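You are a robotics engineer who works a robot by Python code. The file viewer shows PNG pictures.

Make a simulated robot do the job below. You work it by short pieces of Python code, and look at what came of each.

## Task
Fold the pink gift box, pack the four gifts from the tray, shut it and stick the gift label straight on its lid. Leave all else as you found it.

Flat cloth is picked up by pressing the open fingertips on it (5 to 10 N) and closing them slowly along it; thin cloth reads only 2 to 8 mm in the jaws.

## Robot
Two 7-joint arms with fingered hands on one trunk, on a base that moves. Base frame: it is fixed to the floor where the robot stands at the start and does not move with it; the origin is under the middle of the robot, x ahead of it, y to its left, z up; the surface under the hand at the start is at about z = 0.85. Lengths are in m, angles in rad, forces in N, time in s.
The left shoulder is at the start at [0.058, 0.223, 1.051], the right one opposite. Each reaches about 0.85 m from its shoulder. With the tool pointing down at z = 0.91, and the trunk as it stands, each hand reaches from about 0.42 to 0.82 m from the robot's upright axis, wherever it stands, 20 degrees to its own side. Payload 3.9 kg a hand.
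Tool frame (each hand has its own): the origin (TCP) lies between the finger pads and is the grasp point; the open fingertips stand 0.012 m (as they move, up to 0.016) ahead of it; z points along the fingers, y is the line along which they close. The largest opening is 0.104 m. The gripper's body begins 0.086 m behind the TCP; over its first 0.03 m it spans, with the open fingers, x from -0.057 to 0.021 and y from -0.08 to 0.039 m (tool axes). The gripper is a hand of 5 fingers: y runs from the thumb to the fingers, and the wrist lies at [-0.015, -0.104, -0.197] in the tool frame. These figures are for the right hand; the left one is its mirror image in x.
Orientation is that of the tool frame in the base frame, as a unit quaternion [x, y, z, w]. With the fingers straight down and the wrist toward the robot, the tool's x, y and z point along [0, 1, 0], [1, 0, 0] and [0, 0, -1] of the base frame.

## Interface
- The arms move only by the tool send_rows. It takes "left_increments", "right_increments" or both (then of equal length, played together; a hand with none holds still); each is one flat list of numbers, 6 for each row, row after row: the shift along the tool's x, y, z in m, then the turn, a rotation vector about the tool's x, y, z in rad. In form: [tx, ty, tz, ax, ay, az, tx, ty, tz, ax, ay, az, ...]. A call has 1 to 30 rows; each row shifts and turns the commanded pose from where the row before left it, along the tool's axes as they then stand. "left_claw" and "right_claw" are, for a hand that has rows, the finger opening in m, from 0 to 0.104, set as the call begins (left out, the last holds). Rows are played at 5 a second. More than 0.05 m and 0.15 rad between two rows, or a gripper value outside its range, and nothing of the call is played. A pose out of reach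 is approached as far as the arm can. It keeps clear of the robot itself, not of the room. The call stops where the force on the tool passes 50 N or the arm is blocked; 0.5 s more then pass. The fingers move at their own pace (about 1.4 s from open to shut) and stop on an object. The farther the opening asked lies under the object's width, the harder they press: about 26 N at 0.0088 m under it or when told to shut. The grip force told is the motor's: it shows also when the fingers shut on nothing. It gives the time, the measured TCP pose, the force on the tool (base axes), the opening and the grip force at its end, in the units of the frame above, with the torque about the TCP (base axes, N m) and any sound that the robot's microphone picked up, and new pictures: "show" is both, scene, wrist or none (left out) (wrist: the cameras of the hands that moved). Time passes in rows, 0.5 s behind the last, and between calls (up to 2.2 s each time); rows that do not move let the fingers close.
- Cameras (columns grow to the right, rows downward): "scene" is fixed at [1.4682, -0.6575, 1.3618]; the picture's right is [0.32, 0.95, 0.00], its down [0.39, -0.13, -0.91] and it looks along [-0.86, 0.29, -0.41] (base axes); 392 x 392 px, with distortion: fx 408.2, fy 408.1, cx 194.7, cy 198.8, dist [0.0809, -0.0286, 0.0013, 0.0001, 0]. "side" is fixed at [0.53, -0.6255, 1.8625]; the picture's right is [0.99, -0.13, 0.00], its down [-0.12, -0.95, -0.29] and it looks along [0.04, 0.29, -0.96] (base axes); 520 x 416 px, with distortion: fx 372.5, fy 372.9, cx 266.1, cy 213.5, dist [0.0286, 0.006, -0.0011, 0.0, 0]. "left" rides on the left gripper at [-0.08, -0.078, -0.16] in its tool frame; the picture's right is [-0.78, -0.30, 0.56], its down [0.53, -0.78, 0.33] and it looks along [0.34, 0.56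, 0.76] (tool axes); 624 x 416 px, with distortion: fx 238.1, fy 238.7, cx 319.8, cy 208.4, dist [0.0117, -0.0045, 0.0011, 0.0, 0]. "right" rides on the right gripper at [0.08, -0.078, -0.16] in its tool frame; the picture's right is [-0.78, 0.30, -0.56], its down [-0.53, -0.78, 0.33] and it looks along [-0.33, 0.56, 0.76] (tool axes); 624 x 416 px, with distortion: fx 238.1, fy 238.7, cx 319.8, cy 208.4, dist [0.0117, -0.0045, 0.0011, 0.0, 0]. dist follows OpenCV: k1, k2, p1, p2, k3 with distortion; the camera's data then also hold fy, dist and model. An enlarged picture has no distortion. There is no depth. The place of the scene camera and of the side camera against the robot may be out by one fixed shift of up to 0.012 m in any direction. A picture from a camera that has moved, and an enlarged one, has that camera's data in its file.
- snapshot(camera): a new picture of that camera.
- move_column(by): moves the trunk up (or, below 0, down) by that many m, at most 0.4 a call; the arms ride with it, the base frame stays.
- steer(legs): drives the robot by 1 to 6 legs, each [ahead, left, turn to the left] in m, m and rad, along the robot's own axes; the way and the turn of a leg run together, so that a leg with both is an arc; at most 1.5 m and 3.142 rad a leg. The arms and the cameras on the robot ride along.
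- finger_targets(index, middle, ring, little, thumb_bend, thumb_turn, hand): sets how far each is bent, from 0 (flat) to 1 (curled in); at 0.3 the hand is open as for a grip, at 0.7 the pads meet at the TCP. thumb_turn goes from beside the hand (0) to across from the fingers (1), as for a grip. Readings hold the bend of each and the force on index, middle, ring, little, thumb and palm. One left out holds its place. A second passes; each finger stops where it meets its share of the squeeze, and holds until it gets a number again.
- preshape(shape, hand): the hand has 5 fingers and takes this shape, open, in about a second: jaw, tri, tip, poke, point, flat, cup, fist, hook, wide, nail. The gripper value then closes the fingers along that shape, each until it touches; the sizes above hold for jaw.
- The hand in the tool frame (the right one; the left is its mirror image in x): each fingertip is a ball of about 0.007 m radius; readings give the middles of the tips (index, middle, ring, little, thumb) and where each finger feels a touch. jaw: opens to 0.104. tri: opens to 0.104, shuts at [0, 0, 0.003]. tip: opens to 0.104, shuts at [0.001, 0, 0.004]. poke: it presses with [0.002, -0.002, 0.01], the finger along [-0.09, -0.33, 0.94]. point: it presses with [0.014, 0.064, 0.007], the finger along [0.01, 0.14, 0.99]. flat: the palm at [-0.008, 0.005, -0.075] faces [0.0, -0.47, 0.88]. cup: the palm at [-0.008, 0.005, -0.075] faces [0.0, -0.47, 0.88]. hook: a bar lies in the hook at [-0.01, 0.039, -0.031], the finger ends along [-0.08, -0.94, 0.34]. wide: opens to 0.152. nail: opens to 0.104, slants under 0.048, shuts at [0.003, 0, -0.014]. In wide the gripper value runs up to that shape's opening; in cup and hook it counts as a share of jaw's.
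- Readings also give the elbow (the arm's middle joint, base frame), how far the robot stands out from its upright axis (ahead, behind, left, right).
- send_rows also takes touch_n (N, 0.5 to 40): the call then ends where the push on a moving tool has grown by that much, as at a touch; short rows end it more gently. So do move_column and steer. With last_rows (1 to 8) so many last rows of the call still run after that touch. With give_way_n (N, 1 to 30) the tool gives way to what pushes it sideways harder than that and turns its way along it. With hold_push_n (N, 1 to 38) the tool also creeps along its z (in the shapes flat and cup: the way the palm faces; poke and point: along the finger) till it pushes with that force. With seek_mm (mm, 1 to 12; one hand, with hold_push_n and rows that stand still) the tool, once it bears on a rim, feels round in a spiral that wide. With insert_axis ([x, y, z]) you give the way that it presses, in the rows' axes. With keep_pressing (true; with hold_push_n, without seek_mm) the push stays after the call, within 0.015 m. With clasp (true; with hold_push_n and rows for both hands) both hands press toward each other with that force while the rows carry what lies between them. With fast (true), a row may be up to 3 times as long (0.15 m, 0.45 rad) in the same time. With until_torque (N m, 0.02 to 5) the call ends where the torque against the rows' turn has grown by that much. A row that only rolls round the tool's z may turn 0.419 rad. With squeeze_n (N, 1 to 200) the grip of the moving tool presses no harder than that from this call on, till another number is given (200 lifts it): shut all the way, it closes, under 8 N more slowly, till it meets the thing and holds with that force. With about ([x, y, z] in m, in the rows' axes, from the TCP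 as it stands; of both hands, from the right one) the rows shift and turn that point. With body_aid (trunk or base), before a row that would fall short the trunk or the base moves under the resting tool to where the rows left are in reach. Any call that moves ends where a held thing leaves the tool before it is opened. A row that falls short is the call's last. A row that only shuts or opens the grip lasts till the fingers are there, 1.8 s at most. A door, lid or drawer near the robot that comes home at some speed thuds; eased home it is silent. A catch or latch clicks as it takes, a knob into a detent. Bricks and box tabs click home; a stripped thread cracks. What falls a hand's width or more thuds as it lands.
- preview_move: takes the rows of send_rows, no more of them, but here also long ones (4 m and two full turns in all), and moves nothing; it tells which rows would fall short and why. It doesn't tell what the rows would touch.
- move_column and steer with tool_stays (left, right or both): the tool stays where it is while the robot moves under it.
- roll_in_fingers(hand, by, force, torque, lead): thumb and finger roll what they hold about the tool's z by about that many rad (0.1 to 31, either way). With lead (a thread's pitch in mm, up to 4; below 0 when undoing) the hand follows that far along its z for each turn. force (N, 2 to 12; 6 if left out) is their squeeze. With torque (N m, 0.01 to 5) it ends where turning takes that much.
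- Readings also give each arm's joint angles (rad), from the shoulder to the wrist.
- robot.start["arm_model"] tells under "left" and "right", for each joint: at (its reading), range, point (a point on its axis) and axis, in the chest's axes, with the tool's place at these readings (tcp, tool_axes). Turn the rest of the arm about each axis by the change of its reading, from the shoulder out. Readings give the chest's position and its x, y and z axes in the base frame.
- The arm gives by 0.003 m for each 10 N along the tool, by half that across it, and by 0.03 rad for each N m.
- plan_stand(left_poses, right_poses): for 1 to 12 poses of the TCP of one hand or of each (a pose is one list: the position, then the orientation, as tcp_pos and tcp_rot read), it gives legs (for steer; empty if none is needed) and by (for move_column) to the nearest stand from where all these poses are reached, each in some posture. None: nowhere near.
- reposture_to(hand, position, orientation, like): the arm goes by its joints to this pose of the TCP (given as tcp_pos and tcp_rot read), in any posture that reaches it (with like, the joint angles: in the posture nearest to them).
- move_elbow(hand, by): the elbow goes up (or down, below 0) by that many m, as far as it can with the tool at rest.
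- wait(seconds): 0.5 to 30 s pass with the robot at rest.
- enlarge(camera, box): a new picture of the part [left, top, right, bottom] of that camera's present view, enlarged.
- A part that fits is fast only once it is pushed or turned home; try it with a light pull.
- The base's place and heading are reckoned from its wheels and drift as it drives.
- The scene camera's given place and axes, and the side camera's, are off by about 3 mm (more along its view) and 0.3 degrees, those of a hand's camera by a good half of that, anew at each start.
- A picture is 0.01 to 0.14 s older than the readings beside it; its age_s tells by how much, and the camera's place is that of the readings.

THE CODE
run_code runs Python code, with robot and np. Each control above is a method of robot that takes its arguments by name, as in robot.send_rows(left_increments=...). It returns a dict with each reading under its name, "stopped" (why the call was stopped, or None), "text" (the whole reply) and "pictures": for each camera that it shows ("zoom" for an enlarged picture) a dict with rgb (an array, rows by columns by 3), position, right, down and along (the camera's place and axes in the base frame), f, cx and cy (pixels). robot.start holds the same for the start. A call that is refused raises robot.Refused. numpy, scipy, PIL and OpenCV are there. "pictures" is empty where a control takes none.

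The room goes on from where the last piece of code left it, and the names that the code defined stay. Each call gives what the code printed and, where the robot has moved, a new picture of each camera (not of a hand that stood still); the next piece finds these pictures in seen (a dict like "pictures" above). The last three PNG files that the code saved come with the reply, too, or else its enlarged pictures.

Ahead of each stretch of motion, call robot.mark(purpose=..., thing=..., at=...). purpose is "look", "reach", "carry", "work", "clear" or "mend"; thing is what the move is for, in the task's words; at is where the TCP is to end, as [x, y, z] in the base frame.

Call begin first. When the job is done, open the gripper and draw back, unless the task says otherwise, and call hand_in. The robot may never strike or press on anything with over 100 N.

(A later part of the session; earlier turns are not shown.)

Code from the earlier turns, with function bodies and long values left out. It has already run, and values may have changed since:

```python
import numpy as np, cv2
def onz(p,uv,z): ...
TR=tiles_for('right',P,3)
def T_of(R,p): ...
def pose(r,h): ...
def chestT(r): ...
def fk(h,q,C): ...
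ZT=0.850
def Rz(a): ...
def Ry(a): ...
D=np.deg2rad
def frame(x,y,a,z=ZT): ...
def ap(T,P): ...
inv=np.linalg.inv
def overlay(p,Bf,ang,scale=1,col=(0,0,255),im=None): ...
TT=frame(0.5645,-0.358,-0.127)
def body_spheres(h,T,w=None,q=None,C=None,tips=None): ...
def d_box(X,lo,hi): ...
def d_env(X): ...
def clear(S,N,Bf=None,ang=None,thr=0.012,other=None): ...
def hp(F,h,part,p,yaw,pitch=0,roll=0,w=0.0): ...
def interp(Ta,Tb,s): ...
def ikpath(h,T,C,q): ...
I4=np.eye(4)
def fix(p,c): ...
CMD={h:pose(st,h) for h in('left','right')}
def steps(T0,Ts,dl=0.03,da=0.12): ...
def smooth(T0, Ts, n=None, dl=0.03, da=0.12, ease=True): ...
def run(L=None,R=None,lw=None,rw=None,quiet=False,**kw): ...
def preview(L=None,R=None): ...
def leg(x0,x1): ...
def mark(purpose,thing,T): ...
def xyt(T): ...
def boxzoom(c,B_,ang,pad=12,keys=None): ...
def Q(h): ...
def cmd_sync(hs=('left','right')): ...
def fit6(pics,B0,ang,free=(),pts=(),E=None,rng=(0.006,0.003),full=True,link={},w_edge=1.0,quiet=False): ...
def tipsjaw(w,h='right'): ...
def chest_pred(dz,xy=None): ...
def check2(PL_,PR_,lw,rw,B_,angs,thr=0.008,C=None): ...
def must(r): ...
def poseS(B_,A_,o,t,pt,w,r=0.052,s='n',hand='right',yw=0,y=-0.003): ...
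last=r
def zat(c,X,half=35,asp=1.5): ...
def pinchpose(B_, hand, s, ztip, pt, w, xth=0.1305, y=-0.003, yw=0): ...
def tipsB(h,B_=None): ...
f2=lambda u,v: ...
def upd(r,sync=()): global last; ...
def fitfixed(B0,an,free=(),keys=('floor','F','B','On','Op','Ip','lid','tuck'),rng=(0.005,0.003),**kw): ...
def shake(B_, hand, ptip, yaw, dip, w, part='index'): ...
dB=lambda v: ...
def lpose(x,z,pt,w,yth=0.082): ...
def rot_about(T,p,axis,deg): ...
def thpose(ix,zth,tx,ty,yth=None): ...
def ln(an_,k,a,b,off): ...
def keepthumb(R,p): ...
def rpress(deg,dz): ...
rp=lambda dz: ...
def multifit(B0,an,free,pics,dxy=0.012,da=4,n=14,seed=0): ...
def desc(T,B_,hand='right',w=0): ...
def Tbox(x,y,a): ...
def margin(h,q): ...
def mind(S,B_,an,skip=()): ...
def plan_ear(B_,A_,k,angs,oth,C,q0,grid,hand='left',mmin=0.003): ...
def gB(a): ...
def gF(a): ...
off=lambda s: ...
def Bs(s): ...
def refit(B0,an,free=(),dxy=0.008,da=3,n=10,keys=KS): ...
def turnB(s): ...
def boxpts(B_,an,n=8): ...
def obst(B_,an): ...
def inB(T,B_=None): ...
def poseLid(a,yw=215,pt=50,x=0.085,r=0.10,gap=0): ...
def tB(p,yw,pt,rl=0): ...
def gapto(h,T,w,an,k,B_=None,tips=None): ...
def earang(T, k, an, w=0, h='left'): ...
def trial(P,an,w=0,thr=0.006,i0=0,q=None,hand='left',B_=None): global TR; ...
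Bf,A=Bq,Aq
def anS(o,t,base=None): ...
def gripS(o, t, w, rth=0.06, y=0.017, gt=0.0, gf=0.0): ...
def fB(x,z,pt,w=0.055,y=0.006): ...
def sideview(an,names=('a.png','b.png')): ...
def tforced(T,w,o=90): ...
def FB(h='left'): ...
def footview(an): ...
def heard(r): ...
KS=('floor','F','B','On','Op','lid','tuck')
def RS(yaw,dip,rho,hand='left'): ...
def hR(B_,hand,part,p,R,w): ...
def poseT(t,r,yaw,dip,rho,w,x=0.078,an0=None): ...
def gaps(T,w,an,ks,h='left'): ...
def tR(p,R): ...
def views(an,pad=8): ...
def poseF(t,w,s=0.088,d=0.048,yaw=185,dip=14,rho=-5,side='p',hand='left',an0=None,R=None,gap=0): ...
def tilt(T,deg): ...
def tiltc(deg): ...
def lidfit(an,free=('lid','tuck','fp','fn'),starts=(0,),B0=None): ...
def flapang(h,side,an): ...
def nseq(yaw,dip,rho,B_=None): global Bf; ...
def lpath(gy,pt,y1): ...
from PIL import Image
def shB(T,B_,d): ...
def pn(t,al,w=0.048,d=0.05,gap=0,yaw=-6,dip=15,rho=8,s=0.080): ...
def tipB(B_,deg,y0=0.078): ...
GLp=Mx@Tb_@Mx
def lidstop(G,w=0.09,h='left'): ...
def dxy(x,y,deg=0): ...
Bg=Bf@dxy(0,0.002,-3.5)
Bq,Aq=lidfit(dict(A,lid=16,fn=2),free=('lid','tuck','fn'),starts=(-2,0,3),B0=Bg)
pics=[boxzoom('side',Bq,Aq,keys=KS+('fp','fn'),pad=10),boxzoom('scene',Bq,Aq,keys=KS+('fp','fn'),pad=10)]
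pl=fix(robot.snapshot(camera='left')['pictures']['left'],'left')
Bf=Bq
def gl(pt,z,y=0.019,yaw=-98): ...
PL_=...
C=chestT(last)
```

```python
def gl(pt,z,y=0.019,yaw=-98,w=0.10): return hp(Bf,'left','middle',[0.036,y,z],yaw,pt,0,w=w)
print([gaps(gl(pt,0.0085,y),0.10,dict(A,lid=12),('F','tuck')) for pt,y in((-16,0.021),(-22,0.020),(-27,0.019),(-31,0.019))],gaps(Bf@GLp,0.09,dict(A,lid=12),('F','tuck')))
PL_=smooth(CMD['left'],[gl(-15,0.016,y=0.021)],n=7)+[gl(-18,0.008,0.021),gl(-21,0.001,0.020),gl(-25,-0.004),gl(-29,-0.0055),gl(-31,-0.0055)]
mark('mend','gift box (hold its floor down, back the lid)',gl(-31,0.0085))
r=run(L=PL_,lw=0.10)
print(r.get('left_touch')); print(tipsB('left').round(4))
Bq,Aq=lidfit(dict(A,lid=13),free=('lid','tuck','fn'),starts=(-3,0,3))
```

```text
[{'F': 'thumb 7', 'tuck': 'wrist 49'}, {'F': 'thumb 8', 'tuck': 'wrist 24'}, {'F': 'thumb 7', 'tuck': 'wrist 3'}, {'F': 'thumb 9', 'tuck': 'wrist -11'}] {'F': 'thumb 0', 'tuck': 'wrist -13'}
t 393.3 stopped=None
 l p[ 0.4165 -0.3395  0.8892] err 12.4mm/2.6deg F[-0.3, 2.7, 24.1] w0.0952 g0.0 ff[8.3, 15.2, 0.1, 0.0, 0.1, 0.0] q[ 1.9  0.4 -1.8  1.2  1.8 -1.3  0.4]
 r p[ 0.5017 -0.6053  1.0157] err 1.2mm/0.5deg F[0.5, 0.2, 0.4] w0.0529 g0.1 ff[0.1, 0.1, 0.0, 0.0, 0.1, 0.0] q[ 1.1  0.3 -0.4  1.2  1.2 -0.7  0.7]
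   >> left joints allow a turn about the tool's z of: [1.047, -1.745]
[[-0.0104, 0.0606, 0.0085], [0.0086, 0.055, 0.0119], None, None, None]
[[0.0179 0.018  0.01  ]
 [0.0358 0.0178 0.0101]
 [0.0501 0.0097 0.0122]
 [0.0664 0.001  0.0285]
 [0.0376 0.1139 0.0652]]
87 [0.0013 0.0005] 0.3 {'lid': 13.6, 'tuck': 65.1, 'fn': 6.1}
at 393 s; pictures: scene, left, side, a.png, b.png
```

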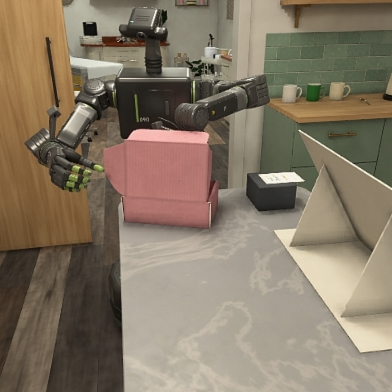

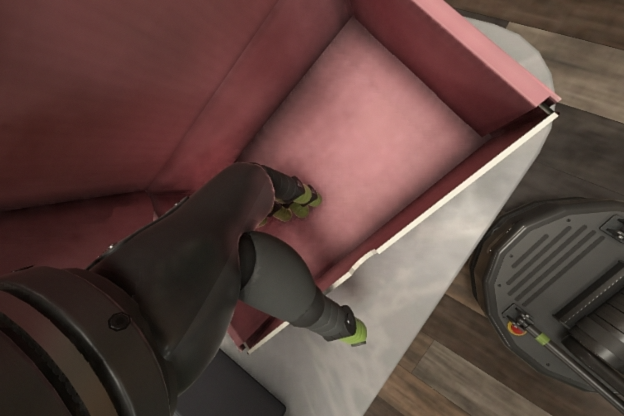

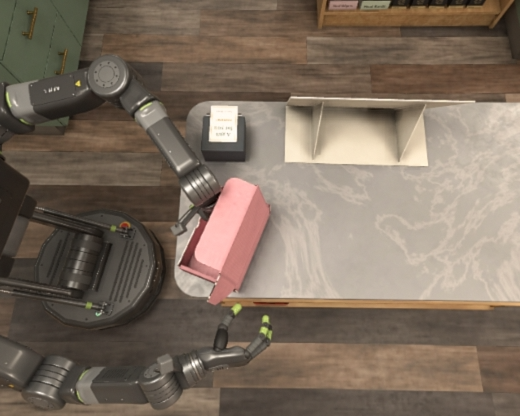

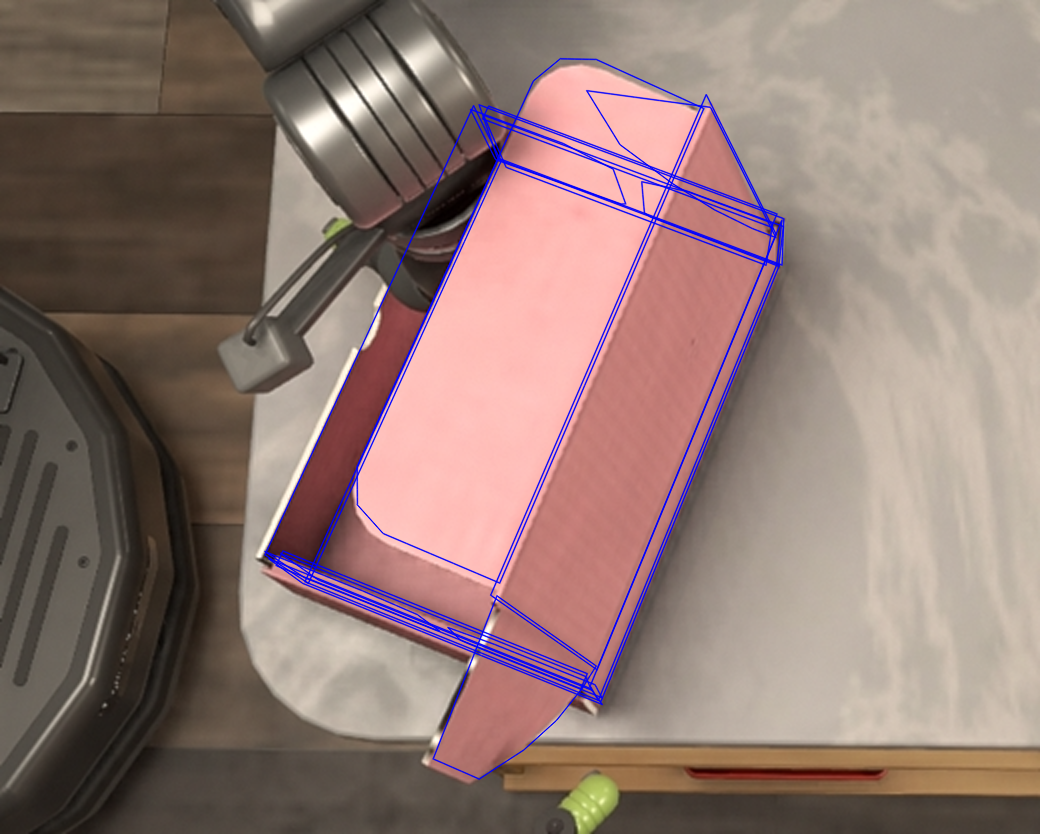

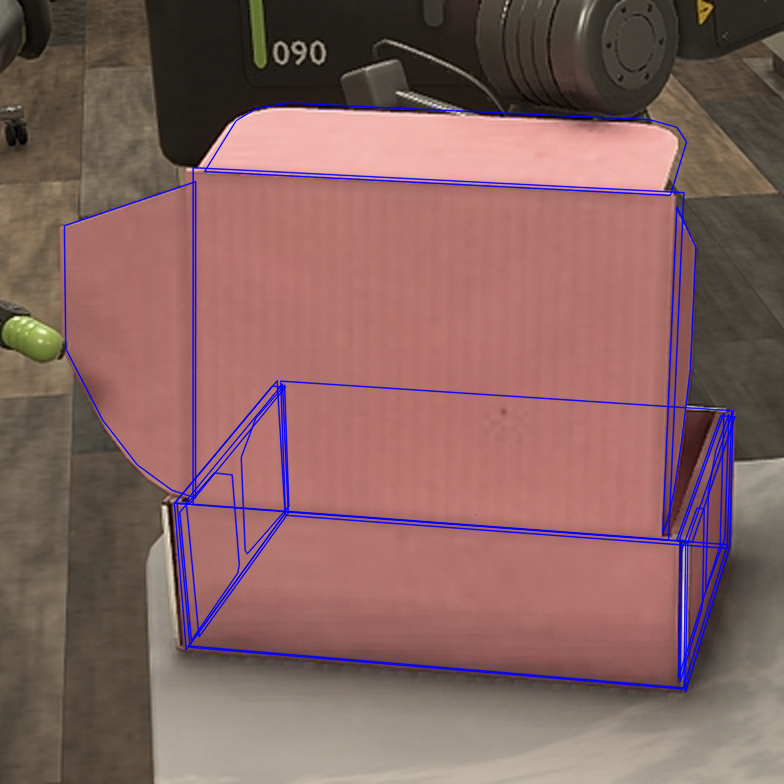

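```python
Bf=Bq@dxy(-0.0025,0); A.update(lid=13.6,fn=6)
C=chestT(last); oth=body_spheres('left',pose(last,'left'),None,Q('left'),C,tips=last['left_fingertips'])
KN=[pn(8,13.6,d=0.055,gap=0.002,w=0.052,rho=10),pn(32,15,d=0.054,w=0.052,rho=10),pn(60,15,d=0.052,w=0.052,rho=10),pn(88,14,d=0.049,w=0.052,rho=10)]
P=smooth(CMD['right'],[k[0] for k in KN],n=12)
q=trial(P,dict(A,fn=170),w=0.052,thr=0.003,hand='right')
if not [t for t in TR if t[2]>2]:
    mark('work','gift box lid flap',P[-1])
    r=run(R=P); print(r.get('right_touch'))
    Bq,Aq=lidfit(dict(A,fn=88),free=('lid','tuck','fn'),starts=(0,6))
```

```text
q4max 1.67 []
t 396.4 stopped=None
 l p[ 0.4137 -0.3388  0.8905] err 13.2mm/2.5deg F[-3.4, 4.2, 24.4] w0.0961 g0.0 ff[0.0, 24.7, 0.1, 0.0, 0.0, 0.0] q[ 1.9  0.4 -1.8  1.2  1.7 -1.3  0.4]
 r p[ 0.4354 -0.5268  1.0008] err 2.7mm/0.1deg F[-0.7, -1.8, -0.3] w0.0548 g0.1 ff[0.0, 0.0, 0.0, 0.1, 1.5, 0.1] q[ 0.8  0.3 -0.4  1.7  0.8 -0.7  1.1]
   >> right joints allow a turn about the tool's z of: [2.793, -0.349]
[None, None, None, None, [0.0028, -0.0413, 0.0111]]
72 [ 0.0026 -0.0001] 0.1 {'lid': 14.3, 'tuck': 64.6, 'fn': 85.1}
at 396 s; pictures: scene, right, side, a.png, b.png
```

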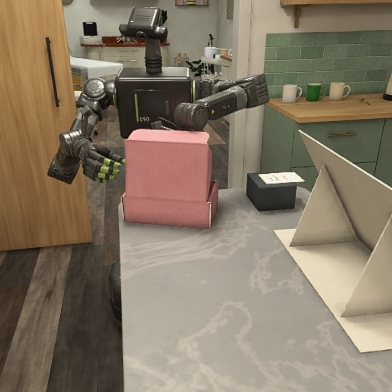

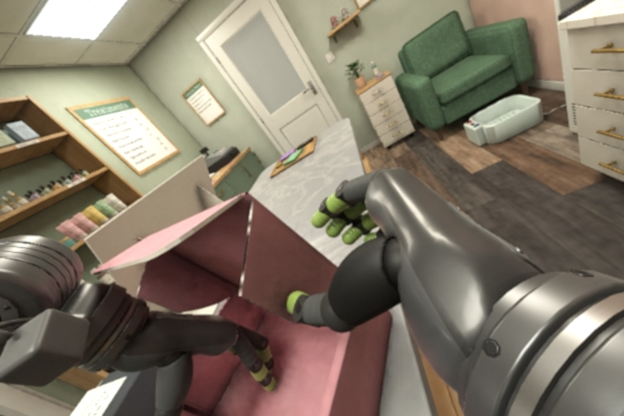

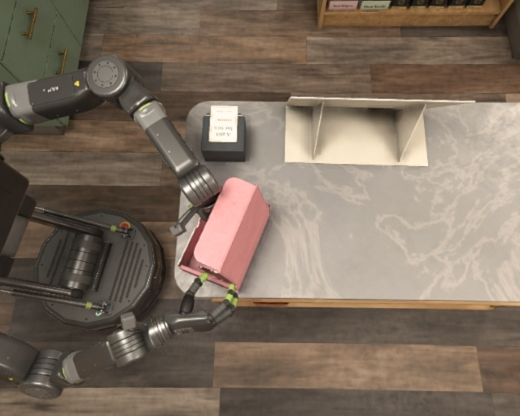

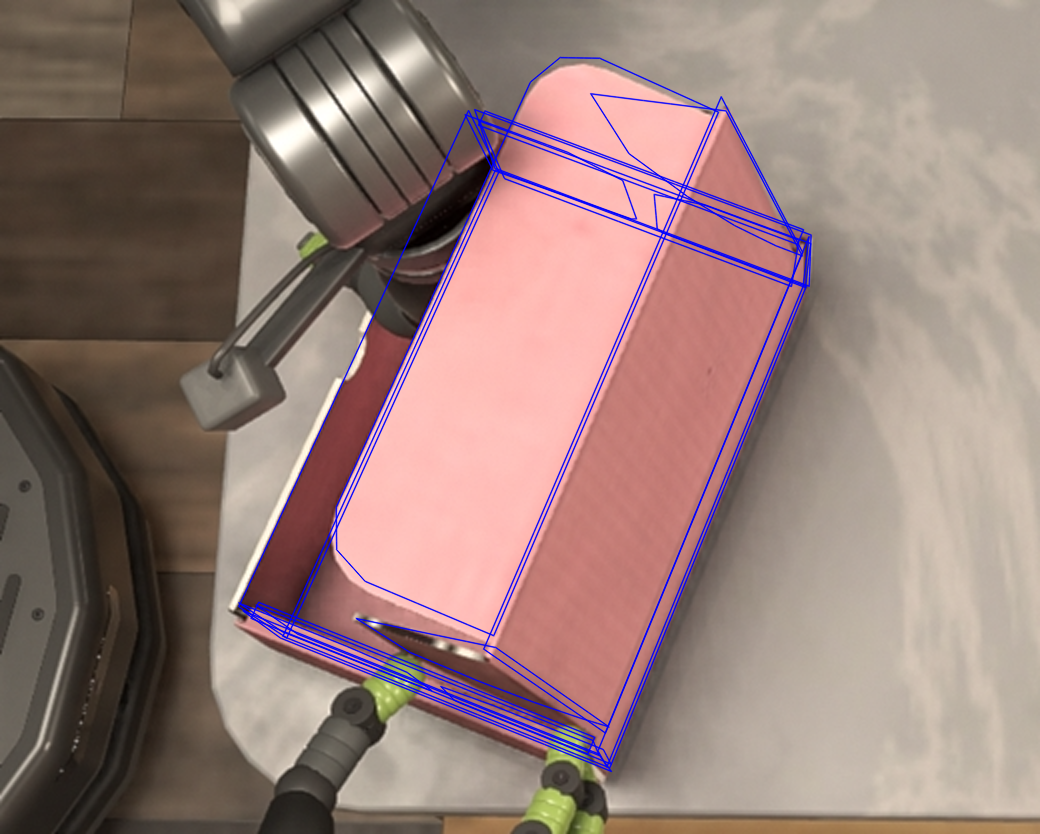

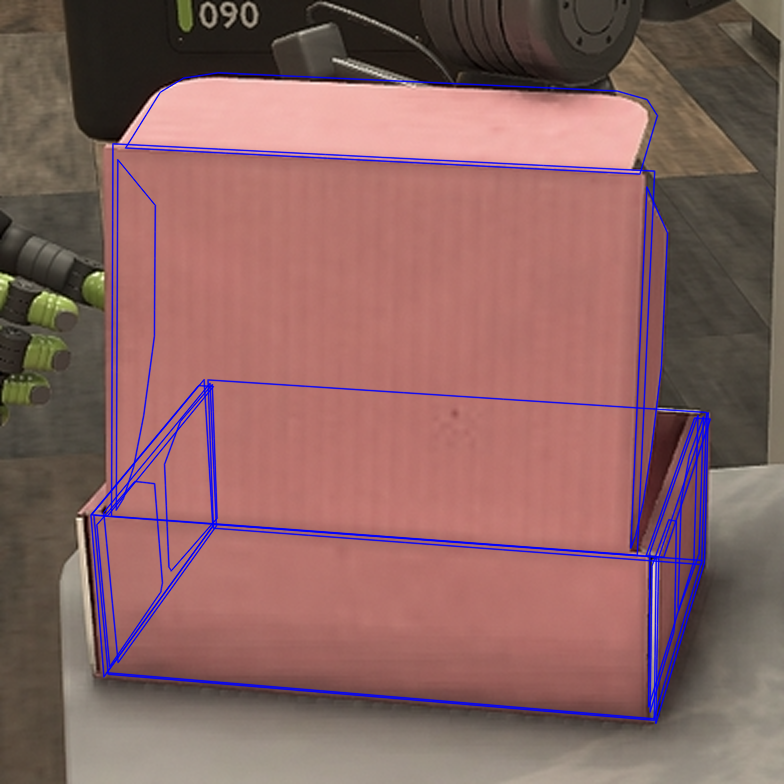

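```python
Bf=Bf@dxy(0.001,0)
K1=pn(124,10,w=0.052,d=0.047,rho=8); K2=pn(146,4,w=0.030,d=0.047,rho=3); K3=pn(165,-3,w=0.015,d=0.047,rho=-4)
for (T,an),w_ in((K1,0.052),(K2,0.030),(K3,0.015)): print(gaps(T,w_,an,('fn','lid','tuck','Sn','On'),'right'),ap(inv(Bf)@T,tipsjaw(w_,'right')[[0,3,4]]).round(3).tolist())
P1=smooth(CMD['right'],[K1[0]],n=4,ease=False); P2=[K2[0],K3[0],K3[0]]
q=trial(P1+P2,dict(A,fn=170,lid=0),w=0.03,thr=-1,hand='right')
if not TR:
    r=must(run(R=P1,quiet=True)); r=must(run(R=P2,rw=0.013))
    print(r.get('right_touch')); print(flapang('right','n',dict(A,lid=-3)))
    Bq,Aq=lidfit(dict(A,fn=168,lid=-3),free=('lid','tuck'),starts=(0,4))
```

```text
{'fn': 'thumbTip -0', 'lid': 'middleTip 14', 'tuck': 'index 56', 'Sn': 'littleTip 41', 'On': 'littleTip 39'} [[-0.091, -0.09, 0.163], [-0.119, -0.094, 0.121], [-0.089, -0.024, 0.149]]
{'fn': 'thumbTip 0', 'lid': 'littleTip 2', 'tuck': 'index 45', 'Sn': 'littleTip 38', 'On': 'little 38'} [[-0.075, -0.087, 0.162], [-0.103, -0.087, 0.119], [-0.074, -0.042, 0.155]]
{'fn': 'thumbTip 0', 'lid': 'littleTip -1', 'tuck': 'index 43', 'Sn': 'little 39', 'On': 'little 39'} [[-0.066, -0.095, 0.161], [-0.093, -0.09, 0.118], [-0.064, -0.065, 0.158]]
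q4max 1.65 []
t 399.6 stopped=None
 l p[ 0.4132 -0.3384  0.8905] err 13.1mm/2.5deg F[-4.4, 4.9, 24.0] w0.0947 g0.0 ff[2.3, 22.5, 0.0, 0.0, 0.0, 0.1] q[ 1.9  0.4 -1.8  1.2  1.8 -1.3  0.4]
 r p[ 0.4928 -0.4952  1.0079] err 0.8mm/0.3deg F[-0.1, 0.5, 0.8] w0.0240 g7.6 ff[0.0, 0.0, 1.0, 0.3, 1.6, 0.0] q[ 1.   0.2 -0.5  1.5  0.7 -0.9  1.4]
   >> right joints allow a turn about the tool's z of: [1.745, -0.524]
[None, None, [-0.0287, 0.0084, -0.0012], [-0.0415, 0.0106, -0.0133], [0.0017, -0.0106, 0.0044]]
(np.float64(162.96509071157), np.float64(-0.0023058273278057156))
76 [-0.0007 -0.001 ] -0.6 {'lid': -1.1, 'tuck': 67.7}
at 400 s; pictures: scene, right, side, a.png, b.png
```

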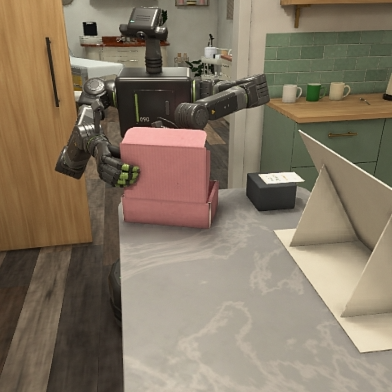

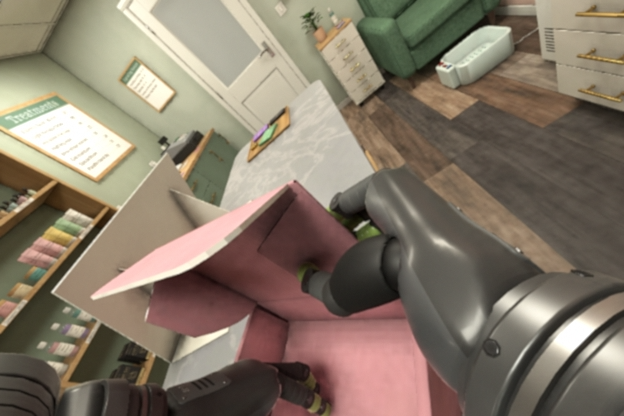

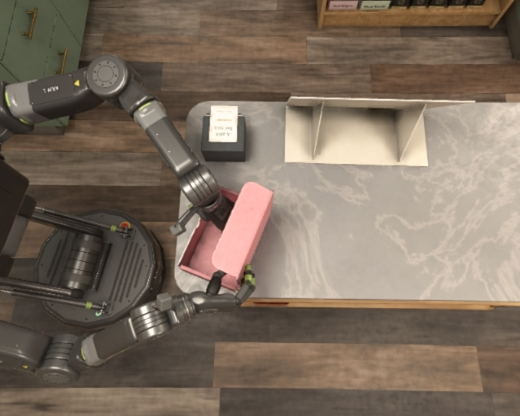

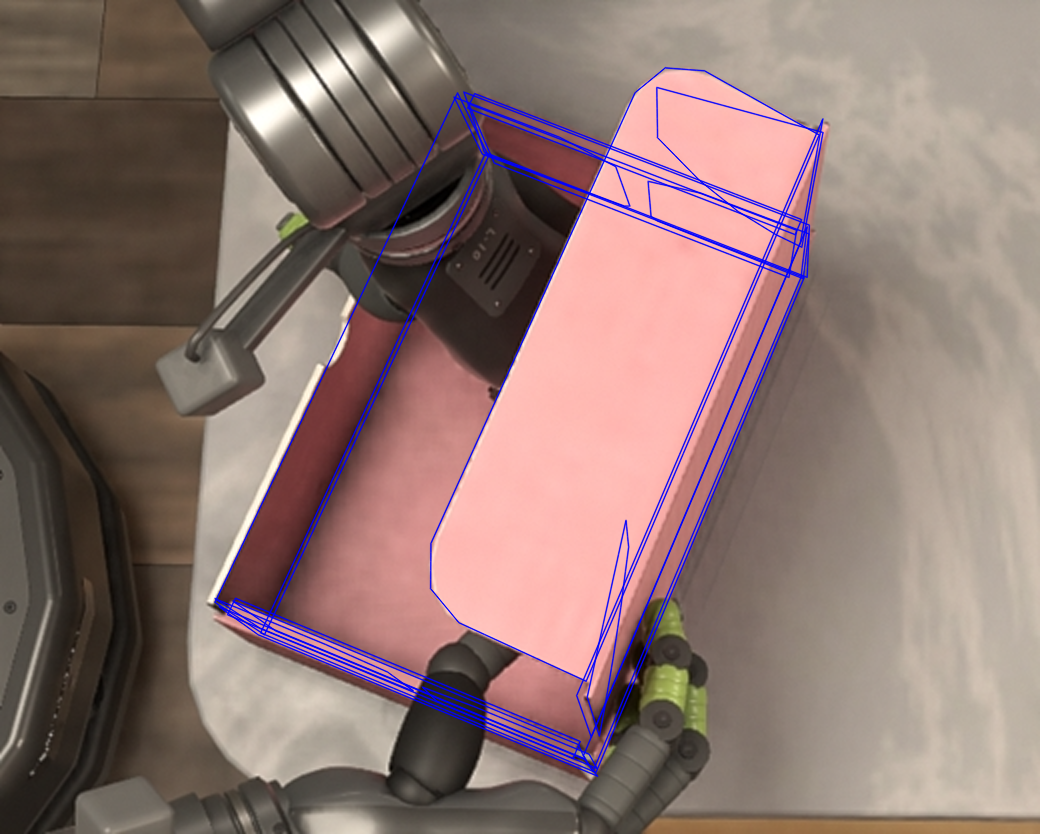

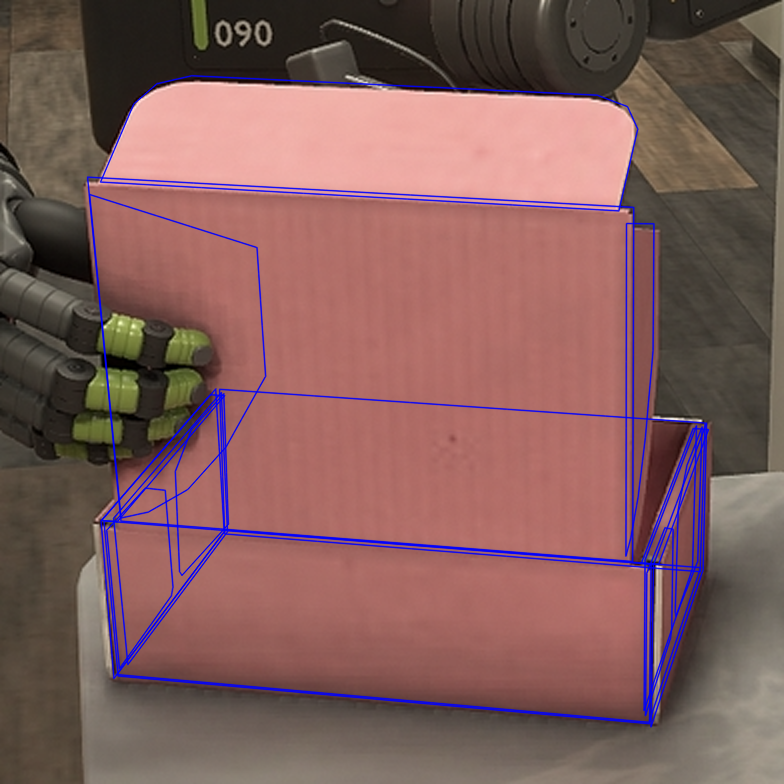

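```python
r=run(R=[CMD['right']],rw=0.008)
print(r.get('right_touch')); print(flapang('right','n',dict(A,lid=-2)))
ps=fix(robot.snapshot(camera='side')['pictures']['side'],'side')
for uv in ((68,134),(80,2),(0,134),(320,27),(492,24),(515,2)):
    print(uv,ap(inv(TT),onz(ps,uv,0.0)).round(2))
print(last['text'])
```

```text
t 401.1 stopped=None
 l p[ 0.4135 -0.3383  0.8904] err 13.0mm/2.4deg F[-4.1, 4.2, 24.1] w0.0962 g0.0 ff[0.0, 24.6, 0.0, 0.1, 0.0, 0.0] q[ 1.9  0.4 -1.8  1.2  1.8 -1.3  0.4]
 r p[ 0.4927 -0.4954  1.0074] err 0.3mm/0.3deg F[-0.3, 0.8, 0.2] w0.0123 g8.0 ff[2.3, 1.1, 0.3, 0.0, 4.3, 0.0] q[ 1.   0.2 -0.5  1.5  0.7 -0.9  1.4]
   >> right joints allow a turn about the tool's z of: [1.745, -0.524]
[[0.0053, 0.002, 0.0018], [-0.0125, 0.005, 0.0038], None, None, [0.0018, -0.0059, 0.0032]]
(np.float64(177.0119639987391), np.float64(0.0005705911784434853))
(68, 134) [[-1.1   0.75 -0.85]]
(80, 2) [[-1.15  1.65 -0.85]]
(0, 134) [[-1.46  0.74 -0.85]]
(320, 27) [[ 0.33  1.48 -0.85]]
(492, 24) [[ 1.37  1.49 -0.85]]
(515, 2) [[ 1.53  1.65 -0.85]]
t: 401.1
left_tcp_pos: [0.4135, -0.3383, 0.8904]
left_tcp_rot: [0.868, 0.432, -0.108, -0.222]
left_contact_force: [-4.1, 4.2, 24.1]
left_mean force: [-4.15, 4.37, 24.8]
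left_wrist_torque: [-0.37, -0.89, 0.09]
left_grip_width: 0.0962
left_grasp_force: 0.0
left_shape: jaw
left_bend: [0.33, 0.33, 0.32, 0.33, 0.33, 0.97]
left_finger forces: [0.0, 24.6, 0.0, 0.1, 0.0, 0.0]
left_fingertips: [[-0.0048, 0.0542, 0.0043], [0.0112, 0.0566, 0.0027], [0.0268, 0.057, -0.0002], [0.0441, 0.0548, -0.0175], [-0.0002, -0.0574, 0.0015]]
left_touch: [-, [0.008, 0.057, 0.0105], -, -, -]
left_joint angles: [1.909, 0.407, -1.841, 1.216, 1.751, -1.335, 0.44]
left_elbow: [0.2676, -0.0726, 1.1396]
right_tcp_pos: [0.4927, -0.4954, 1.0074]
right_tcp_rot: [0.716, 0.342, 0.531, -0.298]
right_contact_force: [-0.3, 0.8, 0.2]
right_mean force: [-0.66, 0.47, 0.82]
right_wrist_torque: [0.01, -0.04, 0.04]
right_grip_width: 0.0123
right_grasp_force: 8.0
right_shape: jaw
right_bend: [0.7, 0.68, 0.66, 0.65, 0.65, 1.0]
right_finger forces: [2.3, 1.1, 0.3, 0.0, 4.3, 0.0]
right_fingertips: [[0.0062, 0.0091, 0.003], [-0.0108, 0.0107, 0.0028], [-0.0283, 0.0132, -0.0002], [-0.0421, 0.0175, -0.0114], [0.0012, -0.0105, 0.002]]
right_touch: [[0.0053, 0.002, 0.0018], [-0.0125, 0.005, 0.0038], -, -, [0.0018, -0.0059, 0.0032]]
right_joint angles: [1.021, 0.194, -0.482, 1.468, 0.658, -0.853, 1.419]
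right_elbow: [0.0427, -0.6462, 0.8912]
right joints allow a turn about the tool's z of: [1.745, -0.524]
trunk travel left (down, up): [-0.202, 0.189]
robot x, y, heading: [-0.1685, -0.2923, -0.308]
stands out: [0.734, 0.415, 0.411, 0.348]
chest position: [-0.161, -0.2878, 1.0854]
chest axes: [[0.9458, -0.2989, -0.1272], [0.3013, 0.9535, -0.0001], [0.1213, -0.0383, 0.9919]]
at 401 s; pictures: scene, right, side
```

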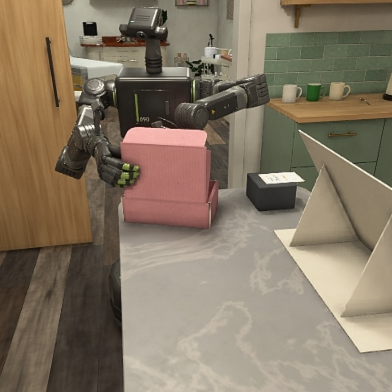

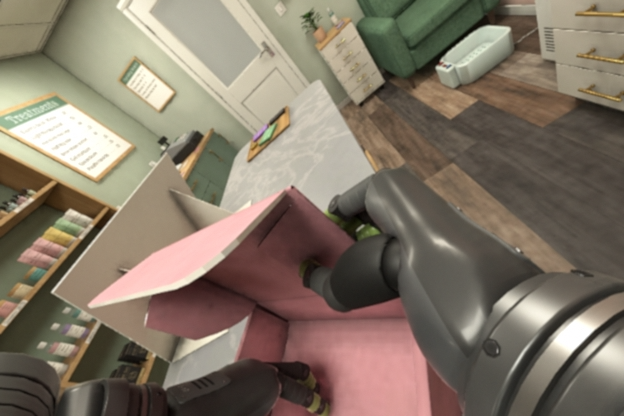

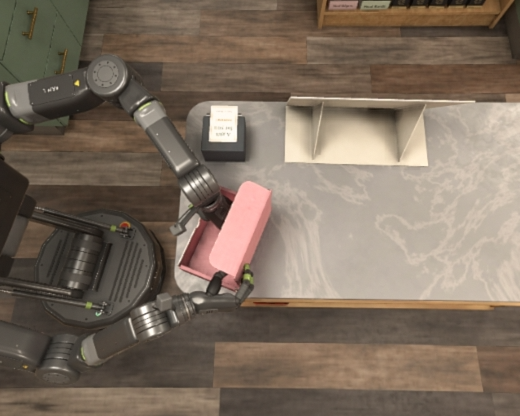

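```python
A.update(lid=-2,fn=92,tuck=66)
cmd_sync()
C=chestT(last)
Rb=frame(*last['robot x, y, heading'],0)
rel=[pn(146,-2,w=0.030,d=0.047,rho=-2)[0],pn(133,-2,w=0.045,d=0.047,rho=-1)[0],pn(118,-2,w=0.052,d=0.047,rho=0)[0]]
K95=pn(92,-2,w=0.052,d=0.047,gap=0.005,rho=2,dip=18)[0]
Ex=shB(K95,Bf,[-0.055,0.025,0.005])
RT=hp(Rb,'right','tcp',[0.42,-0.25,0.98],0,35,0)
print(inB(RT), ap(inv(Rb),Ex[:3,3]))
PRa=rel+smooth(rel[-1],[K95,Ex,RT],n=19)
Gl=hp(Bf,'left','tcp',[0.031,0.0765,0.036],-100,14)
L0=CMD['left']; Lu=shB(pose(last,'left'),I4,[0,0,0.004])
PLa=[L0]*5+[interp(L0,Lu,0.5),Lu]+smooth(Lu,[hp(Bf,'left','tcp',[0.029,0.073,0.040],-99,-10),Gl],n=8)
PLa+=[PLa[-1]]*(len(PRa)-len(PLa))
qL_,qR_=check2(PLa,PRa,0.104,lambda i:min(0.012+0.0148*(i+1),0.052),Bf,lambda i:dict(A,fn=[150,133,118,108,100,92][min(i,5)]),thr=0.006)
print(qL_.round(2),qR_.round(2),ap(inv(Rb),fk('right',qR_,C)[1][3]).round(2)); preview(L=PLa,R=PRa)
```

```text
left cmd-meas [ -0.5   1.4 -14.3]
right cmd-meas [ 0.1  0.3 -0.3]
([-0.3734, 0.137, 0.13], 'yaw -79', 'pitch 35') [ 0.6358259  -0.09610874  1.01584245]
0 L ['middleTip-table -13', 'ringTip-floor -4', 'thumb-F -3'] R ['littleTip-lid 0', 'littleTip-fn 1'] err 0 0
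1 L ['middleTip-table -13', 'ringTip-floor -4', 'thumb-F -3'] R ['thumbTip-fn -1'] err 0 0
2 L ['middleTip-table -13', 'ringTip-floor -4', 'thumb-F -3'] R ['thumbTip-fn 0'] err 0 0
3 L ['middleTip-table -13', 'ringTip-floor -4', 'thumb-F -3'] R [] err 0 0
4 L ['middleTip-table -13', 'ringTip-floor -4', 'thumb-F -3'] R [] err 0 0
5 L ['middleTip-table -4', 'middleTip-floor -7', 'thumb-F 4'] R [] err 0 0
6 L ['middleTip-table 5', 'middleTip-floor 2'] R [] err 0 0
7 L ['middleTip-floor 5'] R [] err 0 0
18 L [] R [] err 0 8
19 L [] R [] err 0 22
20 L [] R [] err 0 35
21 L [] R [] err 0 48
[ 1.51  0.85 -1.43  1.97  0.78 -1.    0.92] [ 0.68  1.33 -0.4   2.48  0.57 -1.15  1.09] [ 0.11 -0.53  1.02]
right hand would fall short: row 19, 20, 21, 22 (row 19: joint 4 at its end (1 is at the shoulder); short by 0.004 m and 0.017 rad; the last pose is in reach with the trunk moved by 0.1 m; with body_aid the robot looks for a place from which the rows are in reach)
at 401 s; pictures: scene, side
```

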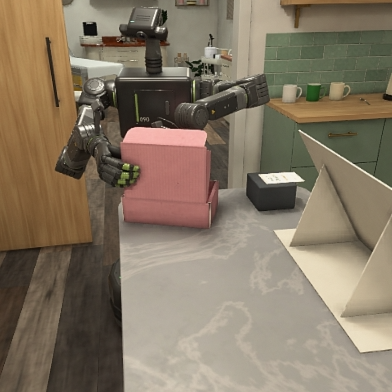

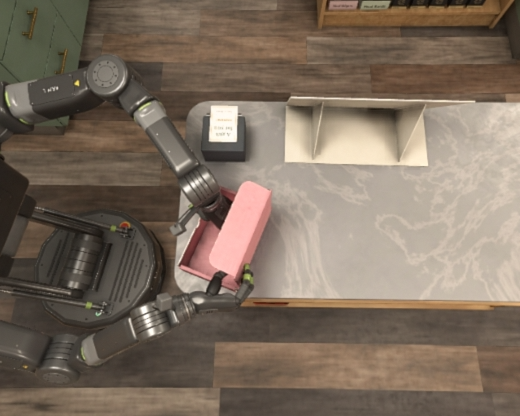

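```python
def TB(x,y,deg): 
    T=TT@T_of(Rz(D(deg)),[x,y,0]); return np.array(xyt(T))
def along(x0,lg,s):
    th=lg[2]*s; V=np.eye(2) if abs(th)<1e-5 else np.array([[np.sin(th),-(1-np.cos(th))],[1-np.cos(th),np.sin(th)]])/th
    return np.r_[x0[:2]+Rz(x0[2])[:2,:2]@(V@np.array(lg[:2])*s),x0[2]+th]
WP=[np.array(last['robot x, y, heading']),TB(-0.66,0.36,24),TB(-0.32,0.78,8),TB(0.45,0.84,-12),TB(0.80,0.745,-90)]
LG=[leg(a,b) for a,b in zip(WP,WP[1:])]; print(np.round(LG,3))
def drivecheck(WP,sets,dz):
    R0=frame(*WP[0],0); res={}
    for i,(a,b) in enumerate(zip(WP,WP[1:])):
        lg=leg(a,b)
        for s in np.linspace(0,1,21):
            Rn=frame(*along(a,lg,s),0); M=Rn@inv(R0)
            for nm,(S,N) in sets.items():
                X=ap(M,S[:,:3])+[0,0,dz]
                for k,d in d_env(X).items():
                    d=d-S[:,3]; j=d.argmin()
                    if d[j]<res.get((nm,k),(9,))[0]: res[(nm,k)]=(round(float(d[j]),3),N[j],i,round(float(s),2))
            c=ap(inv(TT),[Rn[0,3],Rn[1,3],ZT])[:2]; d=d_box(c[None],[-0.174,-0.132],[0.985,0.31])[0]-0.075-0.28
            if d<res.get('base-table',(9,))[0]: res['base-table']=(round(float(d),3),i,round(float(s),2))
            t=ap(inv(TT)@Rn,[[-0.415,0.2,ZT],[-0.415,-0.2,ZT],[-0.2,0.28,ZT]])[:,:2]; d=min(d_box(t,[-2,0.72],[-1.03,2]).min(),d_box(t,[0.3,1.44],[1.5,2]).min())
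            if d<res.get('tail',(9,))[0]: res['tail']=(round(float(d),3),i,round(float(s),2))
    return res
for p_,yw,pt,rl in (([0.52,-0.20,0.96],20,45,20),([0.50,-0.18,0.92],20,40,20),([0.53,-0.19,0.97],35,55,35)):
    RT=hp(Rb,'right','tcp',p_,yw,pt,rl)
    PRa=rel+smooth(rel[-1],[K95,Ex,RT],n=15); q=Q('right'); em=0
    for T in PRa: q,e,_=ikpath('right',T,C,q); em=max(em,e)
    S=body_spheres('right',RT,0.052,q,C)
    print(p_,q.round(2),round(em*1000),ap(inv(Rb),fk('right',q,C)[1][3]).round(2),clear(*S,Bf,A,0.04,body_spheres('left',Gl,0.002,qL_,C)))
    print('   ',drivecheck(WP,{'R':S},0.11))
bp=boxpts(Bf,A); print(drivecheck(WP,{'L':body_spheres('left',Gl,0.002,qL_,C),'box':(np.c_[bp,np.zeros(len(bp))],['b']*len(bp))},0.11))
```

```text
[[ 0.123  0.383  0.598]
 [ 0.444  0.311 -0.279]
 [ 0.771  0.087 -0.349]
 [ 0.318  0.23  -1.361]]
[0.52, -0.2, 0.96] [ 0.4   1.01 -0.26  2.25  0.52 -0.61  0.95] 0 [ 0.11 -0.49  0.91] []
    {('R', 'table'): (0.116, 'upper', 3, 0.2), ('R', 'disp'): (0.041, 'upper', 2, 0.1), ('R', 'sign'): (0.004, 'upper', 3, 0.0), 'base-table': (0.073, 1, 0.5), 'tail': (0.093, 1, 0.5)}
[0.5, -0.18, 0.92] [ 0.36  1.   -0.32  2.28  0.48 -0.65  0.97] 0 [ 0.1  -0.49  0.91] []
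    {('R', 'table'): (0.11, 'upper', 3, 0.2), ('R', 'disp'): (0.035, 'upper', 2, 0.15), ('R', 'sign'): (0.004, 'upper', 3, 0.0), 'base-table': (0.073, 1, 0.5), 'tail': (0.093, 1, 0.5)}
[0.53, -0.19, 0.97] [ 0.41  1.04 -0.32  2.07  1.05 -0.21  0.68] 0 [ 0.11 -0.49  0.92] []
    {('R', 'table'): (0.124, 'upper', 1, 0.55), ('R', 'disp'): (0.049, 'upper', 1, 0.85), ('R', 'sign'): (0.003, 'upper', 2, 1.0), 'base-table': (0.073, 1, 0.5), 'tail': (0.093, 1, 0.5)}
{('L', 'table'): (0.134, 'thumbTip', 0, 0.0), ('L', 'disp'): (0.059, 'thumbTip', 0, 0.25), ('L', 'sign'): (0.143, 'ring', 0, 0.35), ('box', 'table'): (0.111, 'b', 0, 0.0), ('box', 'disp'): (0.036, 'b', 0, 0.15), ('box', 'sign'): (0.015, 'b', 0, 0.25), 'base-table': (0.073, 1, 0.5), 'tail': (0.093, 1, 0.5)}
at 401 s; pictures: none, as the robot has not moved
```

```python
q=Q('right')
for T in rel+[K95,Ex]: q,e,_=ikpath('right',T,C,q)
qEx=q.copy(); print(qEx.round(2))
WP=[np.array(last['robot x, y, heading']),TB(-0.745,0.20,22),TB(-0.60,0.47,35),TB(-0.22,0.82,8),TB(0.50,0.86,-8),TB(0.80,0.745,-90)]
for qt in ([0.1,0.25,-0.15,1.65,0.6,-0.2,0.5],[-0.1,0.25,-0.05,1.85,0.6,-0.2,0.5],[-0.2,0.25,0.0,1.95,0.9,-0.3,0.6],[-0.2,0.25,0.0,2.0,1.3,-0.3,0.3]):
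    qt=np.array(qt); T,P,_=fk('right',qt,C); S=body_spheres('right',T,0.052,qt,C)
    M=inv(Rb)@T; print(M[:3,3].round(2),'z',M[:3,2].round(2),'y',M[:3,1].round(2),'elbow',ap(inv(Rb),P[3]).round(2))
    print('   ',drivecheck(WP,{'R':S},0.11))
print(drivecheck(WP,{'L':body_spheres('left',Gl,0.002,qL_,C),'box':(np.c_[bp,np.zeros(len(bp))],['b']*len(bp))},0.11))
```

```text
[ 0.9   0.52 -0.41  1.74  0.91 -0.87  1.3 ]
[ 0.56 -0.16  0.7 ] z [ 0.59  0.61 -0.52] y [ 0.81 -0.43  0.41] elbow [ 0.06 -0.29  0.76]
    {('R', 'table'): (-0.064, 'thumbTip', 4, 1.0), ('R', 'disp'): (-0.036, 'base', 1, 0.6), ('R', 'sign'): (0.038, 'wrist', 4, 1.0), 'base-table': (0.08, 4, 1.0), 'tail': (0.127, 2, 0.4)}
[ 0.5  -0.19  0.71] z [ 0.63  0.59 -0.51] y [ 0.78 -0.47  0.42] elbow [-0.01 -0.3   0.77]
    {('R', 'table'): (-0.049, 'thumbTip', 4, 1.0), ('R', 'disp'): (-0.046, 'palm', 1, 0.45), ('R', 'sign'): (0.05, 'base', 4, 1.0), 'base-table': (0.08, 4, 1.0), 'tail': (0.127, 2, 0.4)}
[ 0.46 -0.18  0.73] z [ 0.56  0.76 -0.33] y [ 0.82 -0.56  0.11] elbow [-0.04 -0.3   0.77]
    {('R', 'table'): (-0.05, 'littleTip', 4, 1.0), ('R', 'disp'): (-0.033, 'index', 1, 0.5), ('R', 'sign'): (0.058, 'palm', 4, 1.0), 'base-table': (0.08, 4, 1.0), 'tail': (0.127, 2, 0.4)}
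[ 0.46 -0.15  0.78] z [ 0.53  0.83 -0.17] y [ 0.85 -0.51  0.14] elbow [-0.04 -0.3   0.77]
    {('R', 'table'): (-0.012, 'wrist', 1, 0.8), ('R', 'disp'): (-0.03, 'ring', 1, 0.5), ('R', 'sign'): (0.074, 'palm', 4, 1.0), 'base-table': (0.08, 4, 1.0), 'tail': (0.127, 2, 0.4)}
{('L', 'table'): (0.134, 'thumbTip', 0, 0.0), ('L', 'disp'): (0.059, 'thumbTip', 0, 0.35), ('L', 'sign'): (0.186, 'ring', 0, 0.35), ('box', 'table'): (0.111, 'b', 0, 0.0), ('box', 'disp'): (0.036, 'b', 0, 0.2), ('box', 'sign'): (0.048, 'b', 0, 0.3), 'base-table': (0.08, 4, 1.0), 'tail': (0.127, 2, 0.4)}
at 401 s; pictures: none, as the robot has not moved
```

```python
DZ=0.12
Rd=frame(*WP[-1],0); Cd=chest_pred(DZ,WP[-1]); Bd=Tbox(0.62,0.06,0)
Gd=Bd@inv(Bf)@Gl; qd=qL_.copy()
for T in steps(shB(Rd@inv(Rb)@Gl,I4,[0,0,DZ]),[Gd]): qd,e,_=ikpath('left',T,Cd,qd)
print(qd.round(2),e, xyt(inv(TT)@Rd@inv(Rb)@Bf)); SLd=body_spheres('left',Gd,0.002,qd,Cd)
for qt in ([0.0,0.3,-0.0,2.3,0.9,-0.3,0.3],[-0.1,0.35,0.15,2.35,0.9,-0.3,0.3],[0.1,0.3,0.15,2.3,0.6,-0.3,0.4],[0.0,0.3,0.25,2.35,0.7,-0.3,0.5],[0.2,0.3,0.3,2.3,0.7,-0.4,0.6]):
    qt=np.array(qt); T,P,_=fk('right',qt,C); S=body_spheres('right',T,0.052,qt,C)
    M=inv(Rb)@T; print(M[:3,3].round(2),'z',M[:3,2].round(2),'y',M[:3,1].round(2),'elbow',ap(inv(Rb),P[3]).round(2))
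    print('   ',drivecheck(WP,{'R':S},DZ))
    S2=np.c_[ap(Rd@inv(Rb),S[0][:,:3])+[0,0,DZ],S[0][:,3]]; d=np.linalg.norm(S2[:,None,:3]-SLd[0][None,:,:3],axis=2)-S2[:,None,3]-SLd[0][None,:,3]; print('    to left',d.min().round(3))
```

```text
[ 1.18 -0.17 -1.45  0.91  0.35 -1.    1.18] 1.2412670766236366e-16 [ 0.88957692  0.1179935  -0.19584351]
[ 0.47 -0.14  0.97] z [ 0.66  0.73 -0.17] y [ 0.59 -0.36  0.73] elbow [ 0.02 -0.31  0.77]
    {('R', 'table'): (0.022, 'upper', 2, 0.55), ('R', 'disp'): (0.034, 'fore', 2, 0.3), ('R', 'sign'): (0.104, 'palm', 4, 1.0), 'base-table': (0.08, 4, 1.0), 'tail': (0.127, 2, 0.4)}
    to left -0.038
[ 0.46 -0.2   0.96] z [ 0.74  0.64 -0.23] y [ 0.55 -0.37  0.75] elbow [-0.01 -0.33  0.78]
    {('R', 'table'): (0.025, 'upper', 2, 0.65), ('R', 'disp'): (0.02, 'fore', 2, 0.4), ('R', 'sign'): (0.075, 'little', 4, 1.0), 'base-table': (0.08, 4, 1.0), 'tail': (0.127, 2, 0.4)}
    to left 0.014
[ 0.5  -0.22  1.02] z [ 0.86  0.49 -0.15] y [ 0.35 -0.37  0.86] elbow [ 0.06 -0.31  0.77]
    {('R', 'table'): (0.008, 'upper', 2, 0.45), ('R', 'disp'): (0.012, 'fore', 2, 0.35), ('R', 'sign'): (0.061, 'little', 4, 1.0), 'base-table': (0.08, 4, 1.0), 'tail': (0.127, 2, 0.4)}
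    to left 0.052
[ 0.47 -0.25  1.02] z [ 0.84  0.53 -0.11] y [ 0.4  -0.48  0.78] elbow [ 0.02 -0.32  0.77]
    {('R', 'table'): (0.019, 'upper', 2, 0.55), ('R', 'disp'): (0.015, 'fore', 2, 0.45), ('R', 'sign'): (0.048, 'littleTip', 4, 1.0), 'base-table': (0.08, 4, 1.0), 'tail': (0.127, 2, 0.4)}
    to left 0.054
[ 0.5  -0.27  1.07] z [ 0.85  0.53 -0.01] y [ 0.35 -0.54  0.76] elbow [ 0.09 -0.32  0.77]
    {('R', 'table'): (-0.001, 'upper', 2, 0.4), ('R', 'disp'): (-0.001, 'fore', 2, 0.3), ('R', 'sign'): (0.069, 'littleTip', 4, 1.0), 'base-table': (0.08, 4, 1.0), 'tail': (0.127, 2, 0.4)}
    to left 0.116
at 401 s; pictures: none, as the robot has not moved
```

```python
RT=fk('right',np.array([0.1,0.3,0.28,2.33,0.7,-0.35,0.55]),C)[0]
PRa=rel+smooth(rel[-1],[K95,Ex,RT],n=14)
PLa=[L0]*5+[interp(L0,Lu,0.5),Lu]+smooth(Lu,[hp(Bf,'left','tcp',[0.029,0.073,0.040],-99,-10),Gl],n=10)
qL_,qR_=check2(PLa[6:],PRa[6:],0.104,0.052,Bf,A,thr=0.006); print(qR_.round(2))
rp=preview(L=PLa,R=PRa)
if 'every row' in rp['text']:
    mark('reach','gift box front wall',Gl)
    r=run(L=PLa,R=PRa,lw=0.104,rw=0.052); upd(r,('left','right'))
    Bq,Aq=lidfit(A,free=('lid','tuck','fn'),starts=(0,5))
    pl=fix(robot.snapshot(camera='left')['pictures']['left'],'left'); Image.fromarray(overlay(pl,Bq,Aq,2)).save('c.png')
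```

```text
0 L ['middleTip-table 5', 'middleTip-floor 2'] R [] err 0 0
1 L ['middleTip-floor 5'] R [] err 0 0
[ 0.05  0.49  0.19  2.33  0.15 -0.26  1.2 ]
every row is in reach
t 404.0 stopped=None
 l p[ 0.4172 -0.3406  0.8946] err 17.4mm/41.6deg F[-0.1, -0.6, -0.6] w0.1013 g0.1 ff[0.1, 0.1, 0.0, 0.0, 0.0, 0.1] q[ 1.9  0.4 -1.8  1.2  1.7 -1.3  0.5]
 r p[ 0.4826 -0.5005  1.0089] err 328.4mm/61.8deg F[-0.1, -0.9, -0.3] w0.0544 g2.7 ff[0.0, 0.0, 0.3, 0.0, 0.5, 0.0] q[ 1.   0.2 -0.5  1.5  0.7 -0.9  1.4]
   >> left hand out of reach, approached as far as the arm can: row 1 (row 1: the arm can't take that pose from this posture; short by 0.0 m and 0.052 rad)
   >> left joints allow a turn about the tool's z of: [1.222, -1.571]
   >> right joints allow a turn about the tool's z of: [1.92, -0.524]
45 [ 0.0019 -0.0017] 1.9 {'lid': -0.6, 'tuck': 73.3, 'fn': 92.0}
at 404 s; pictures: scene, right, left, side, a.png, b.png, c.png
```

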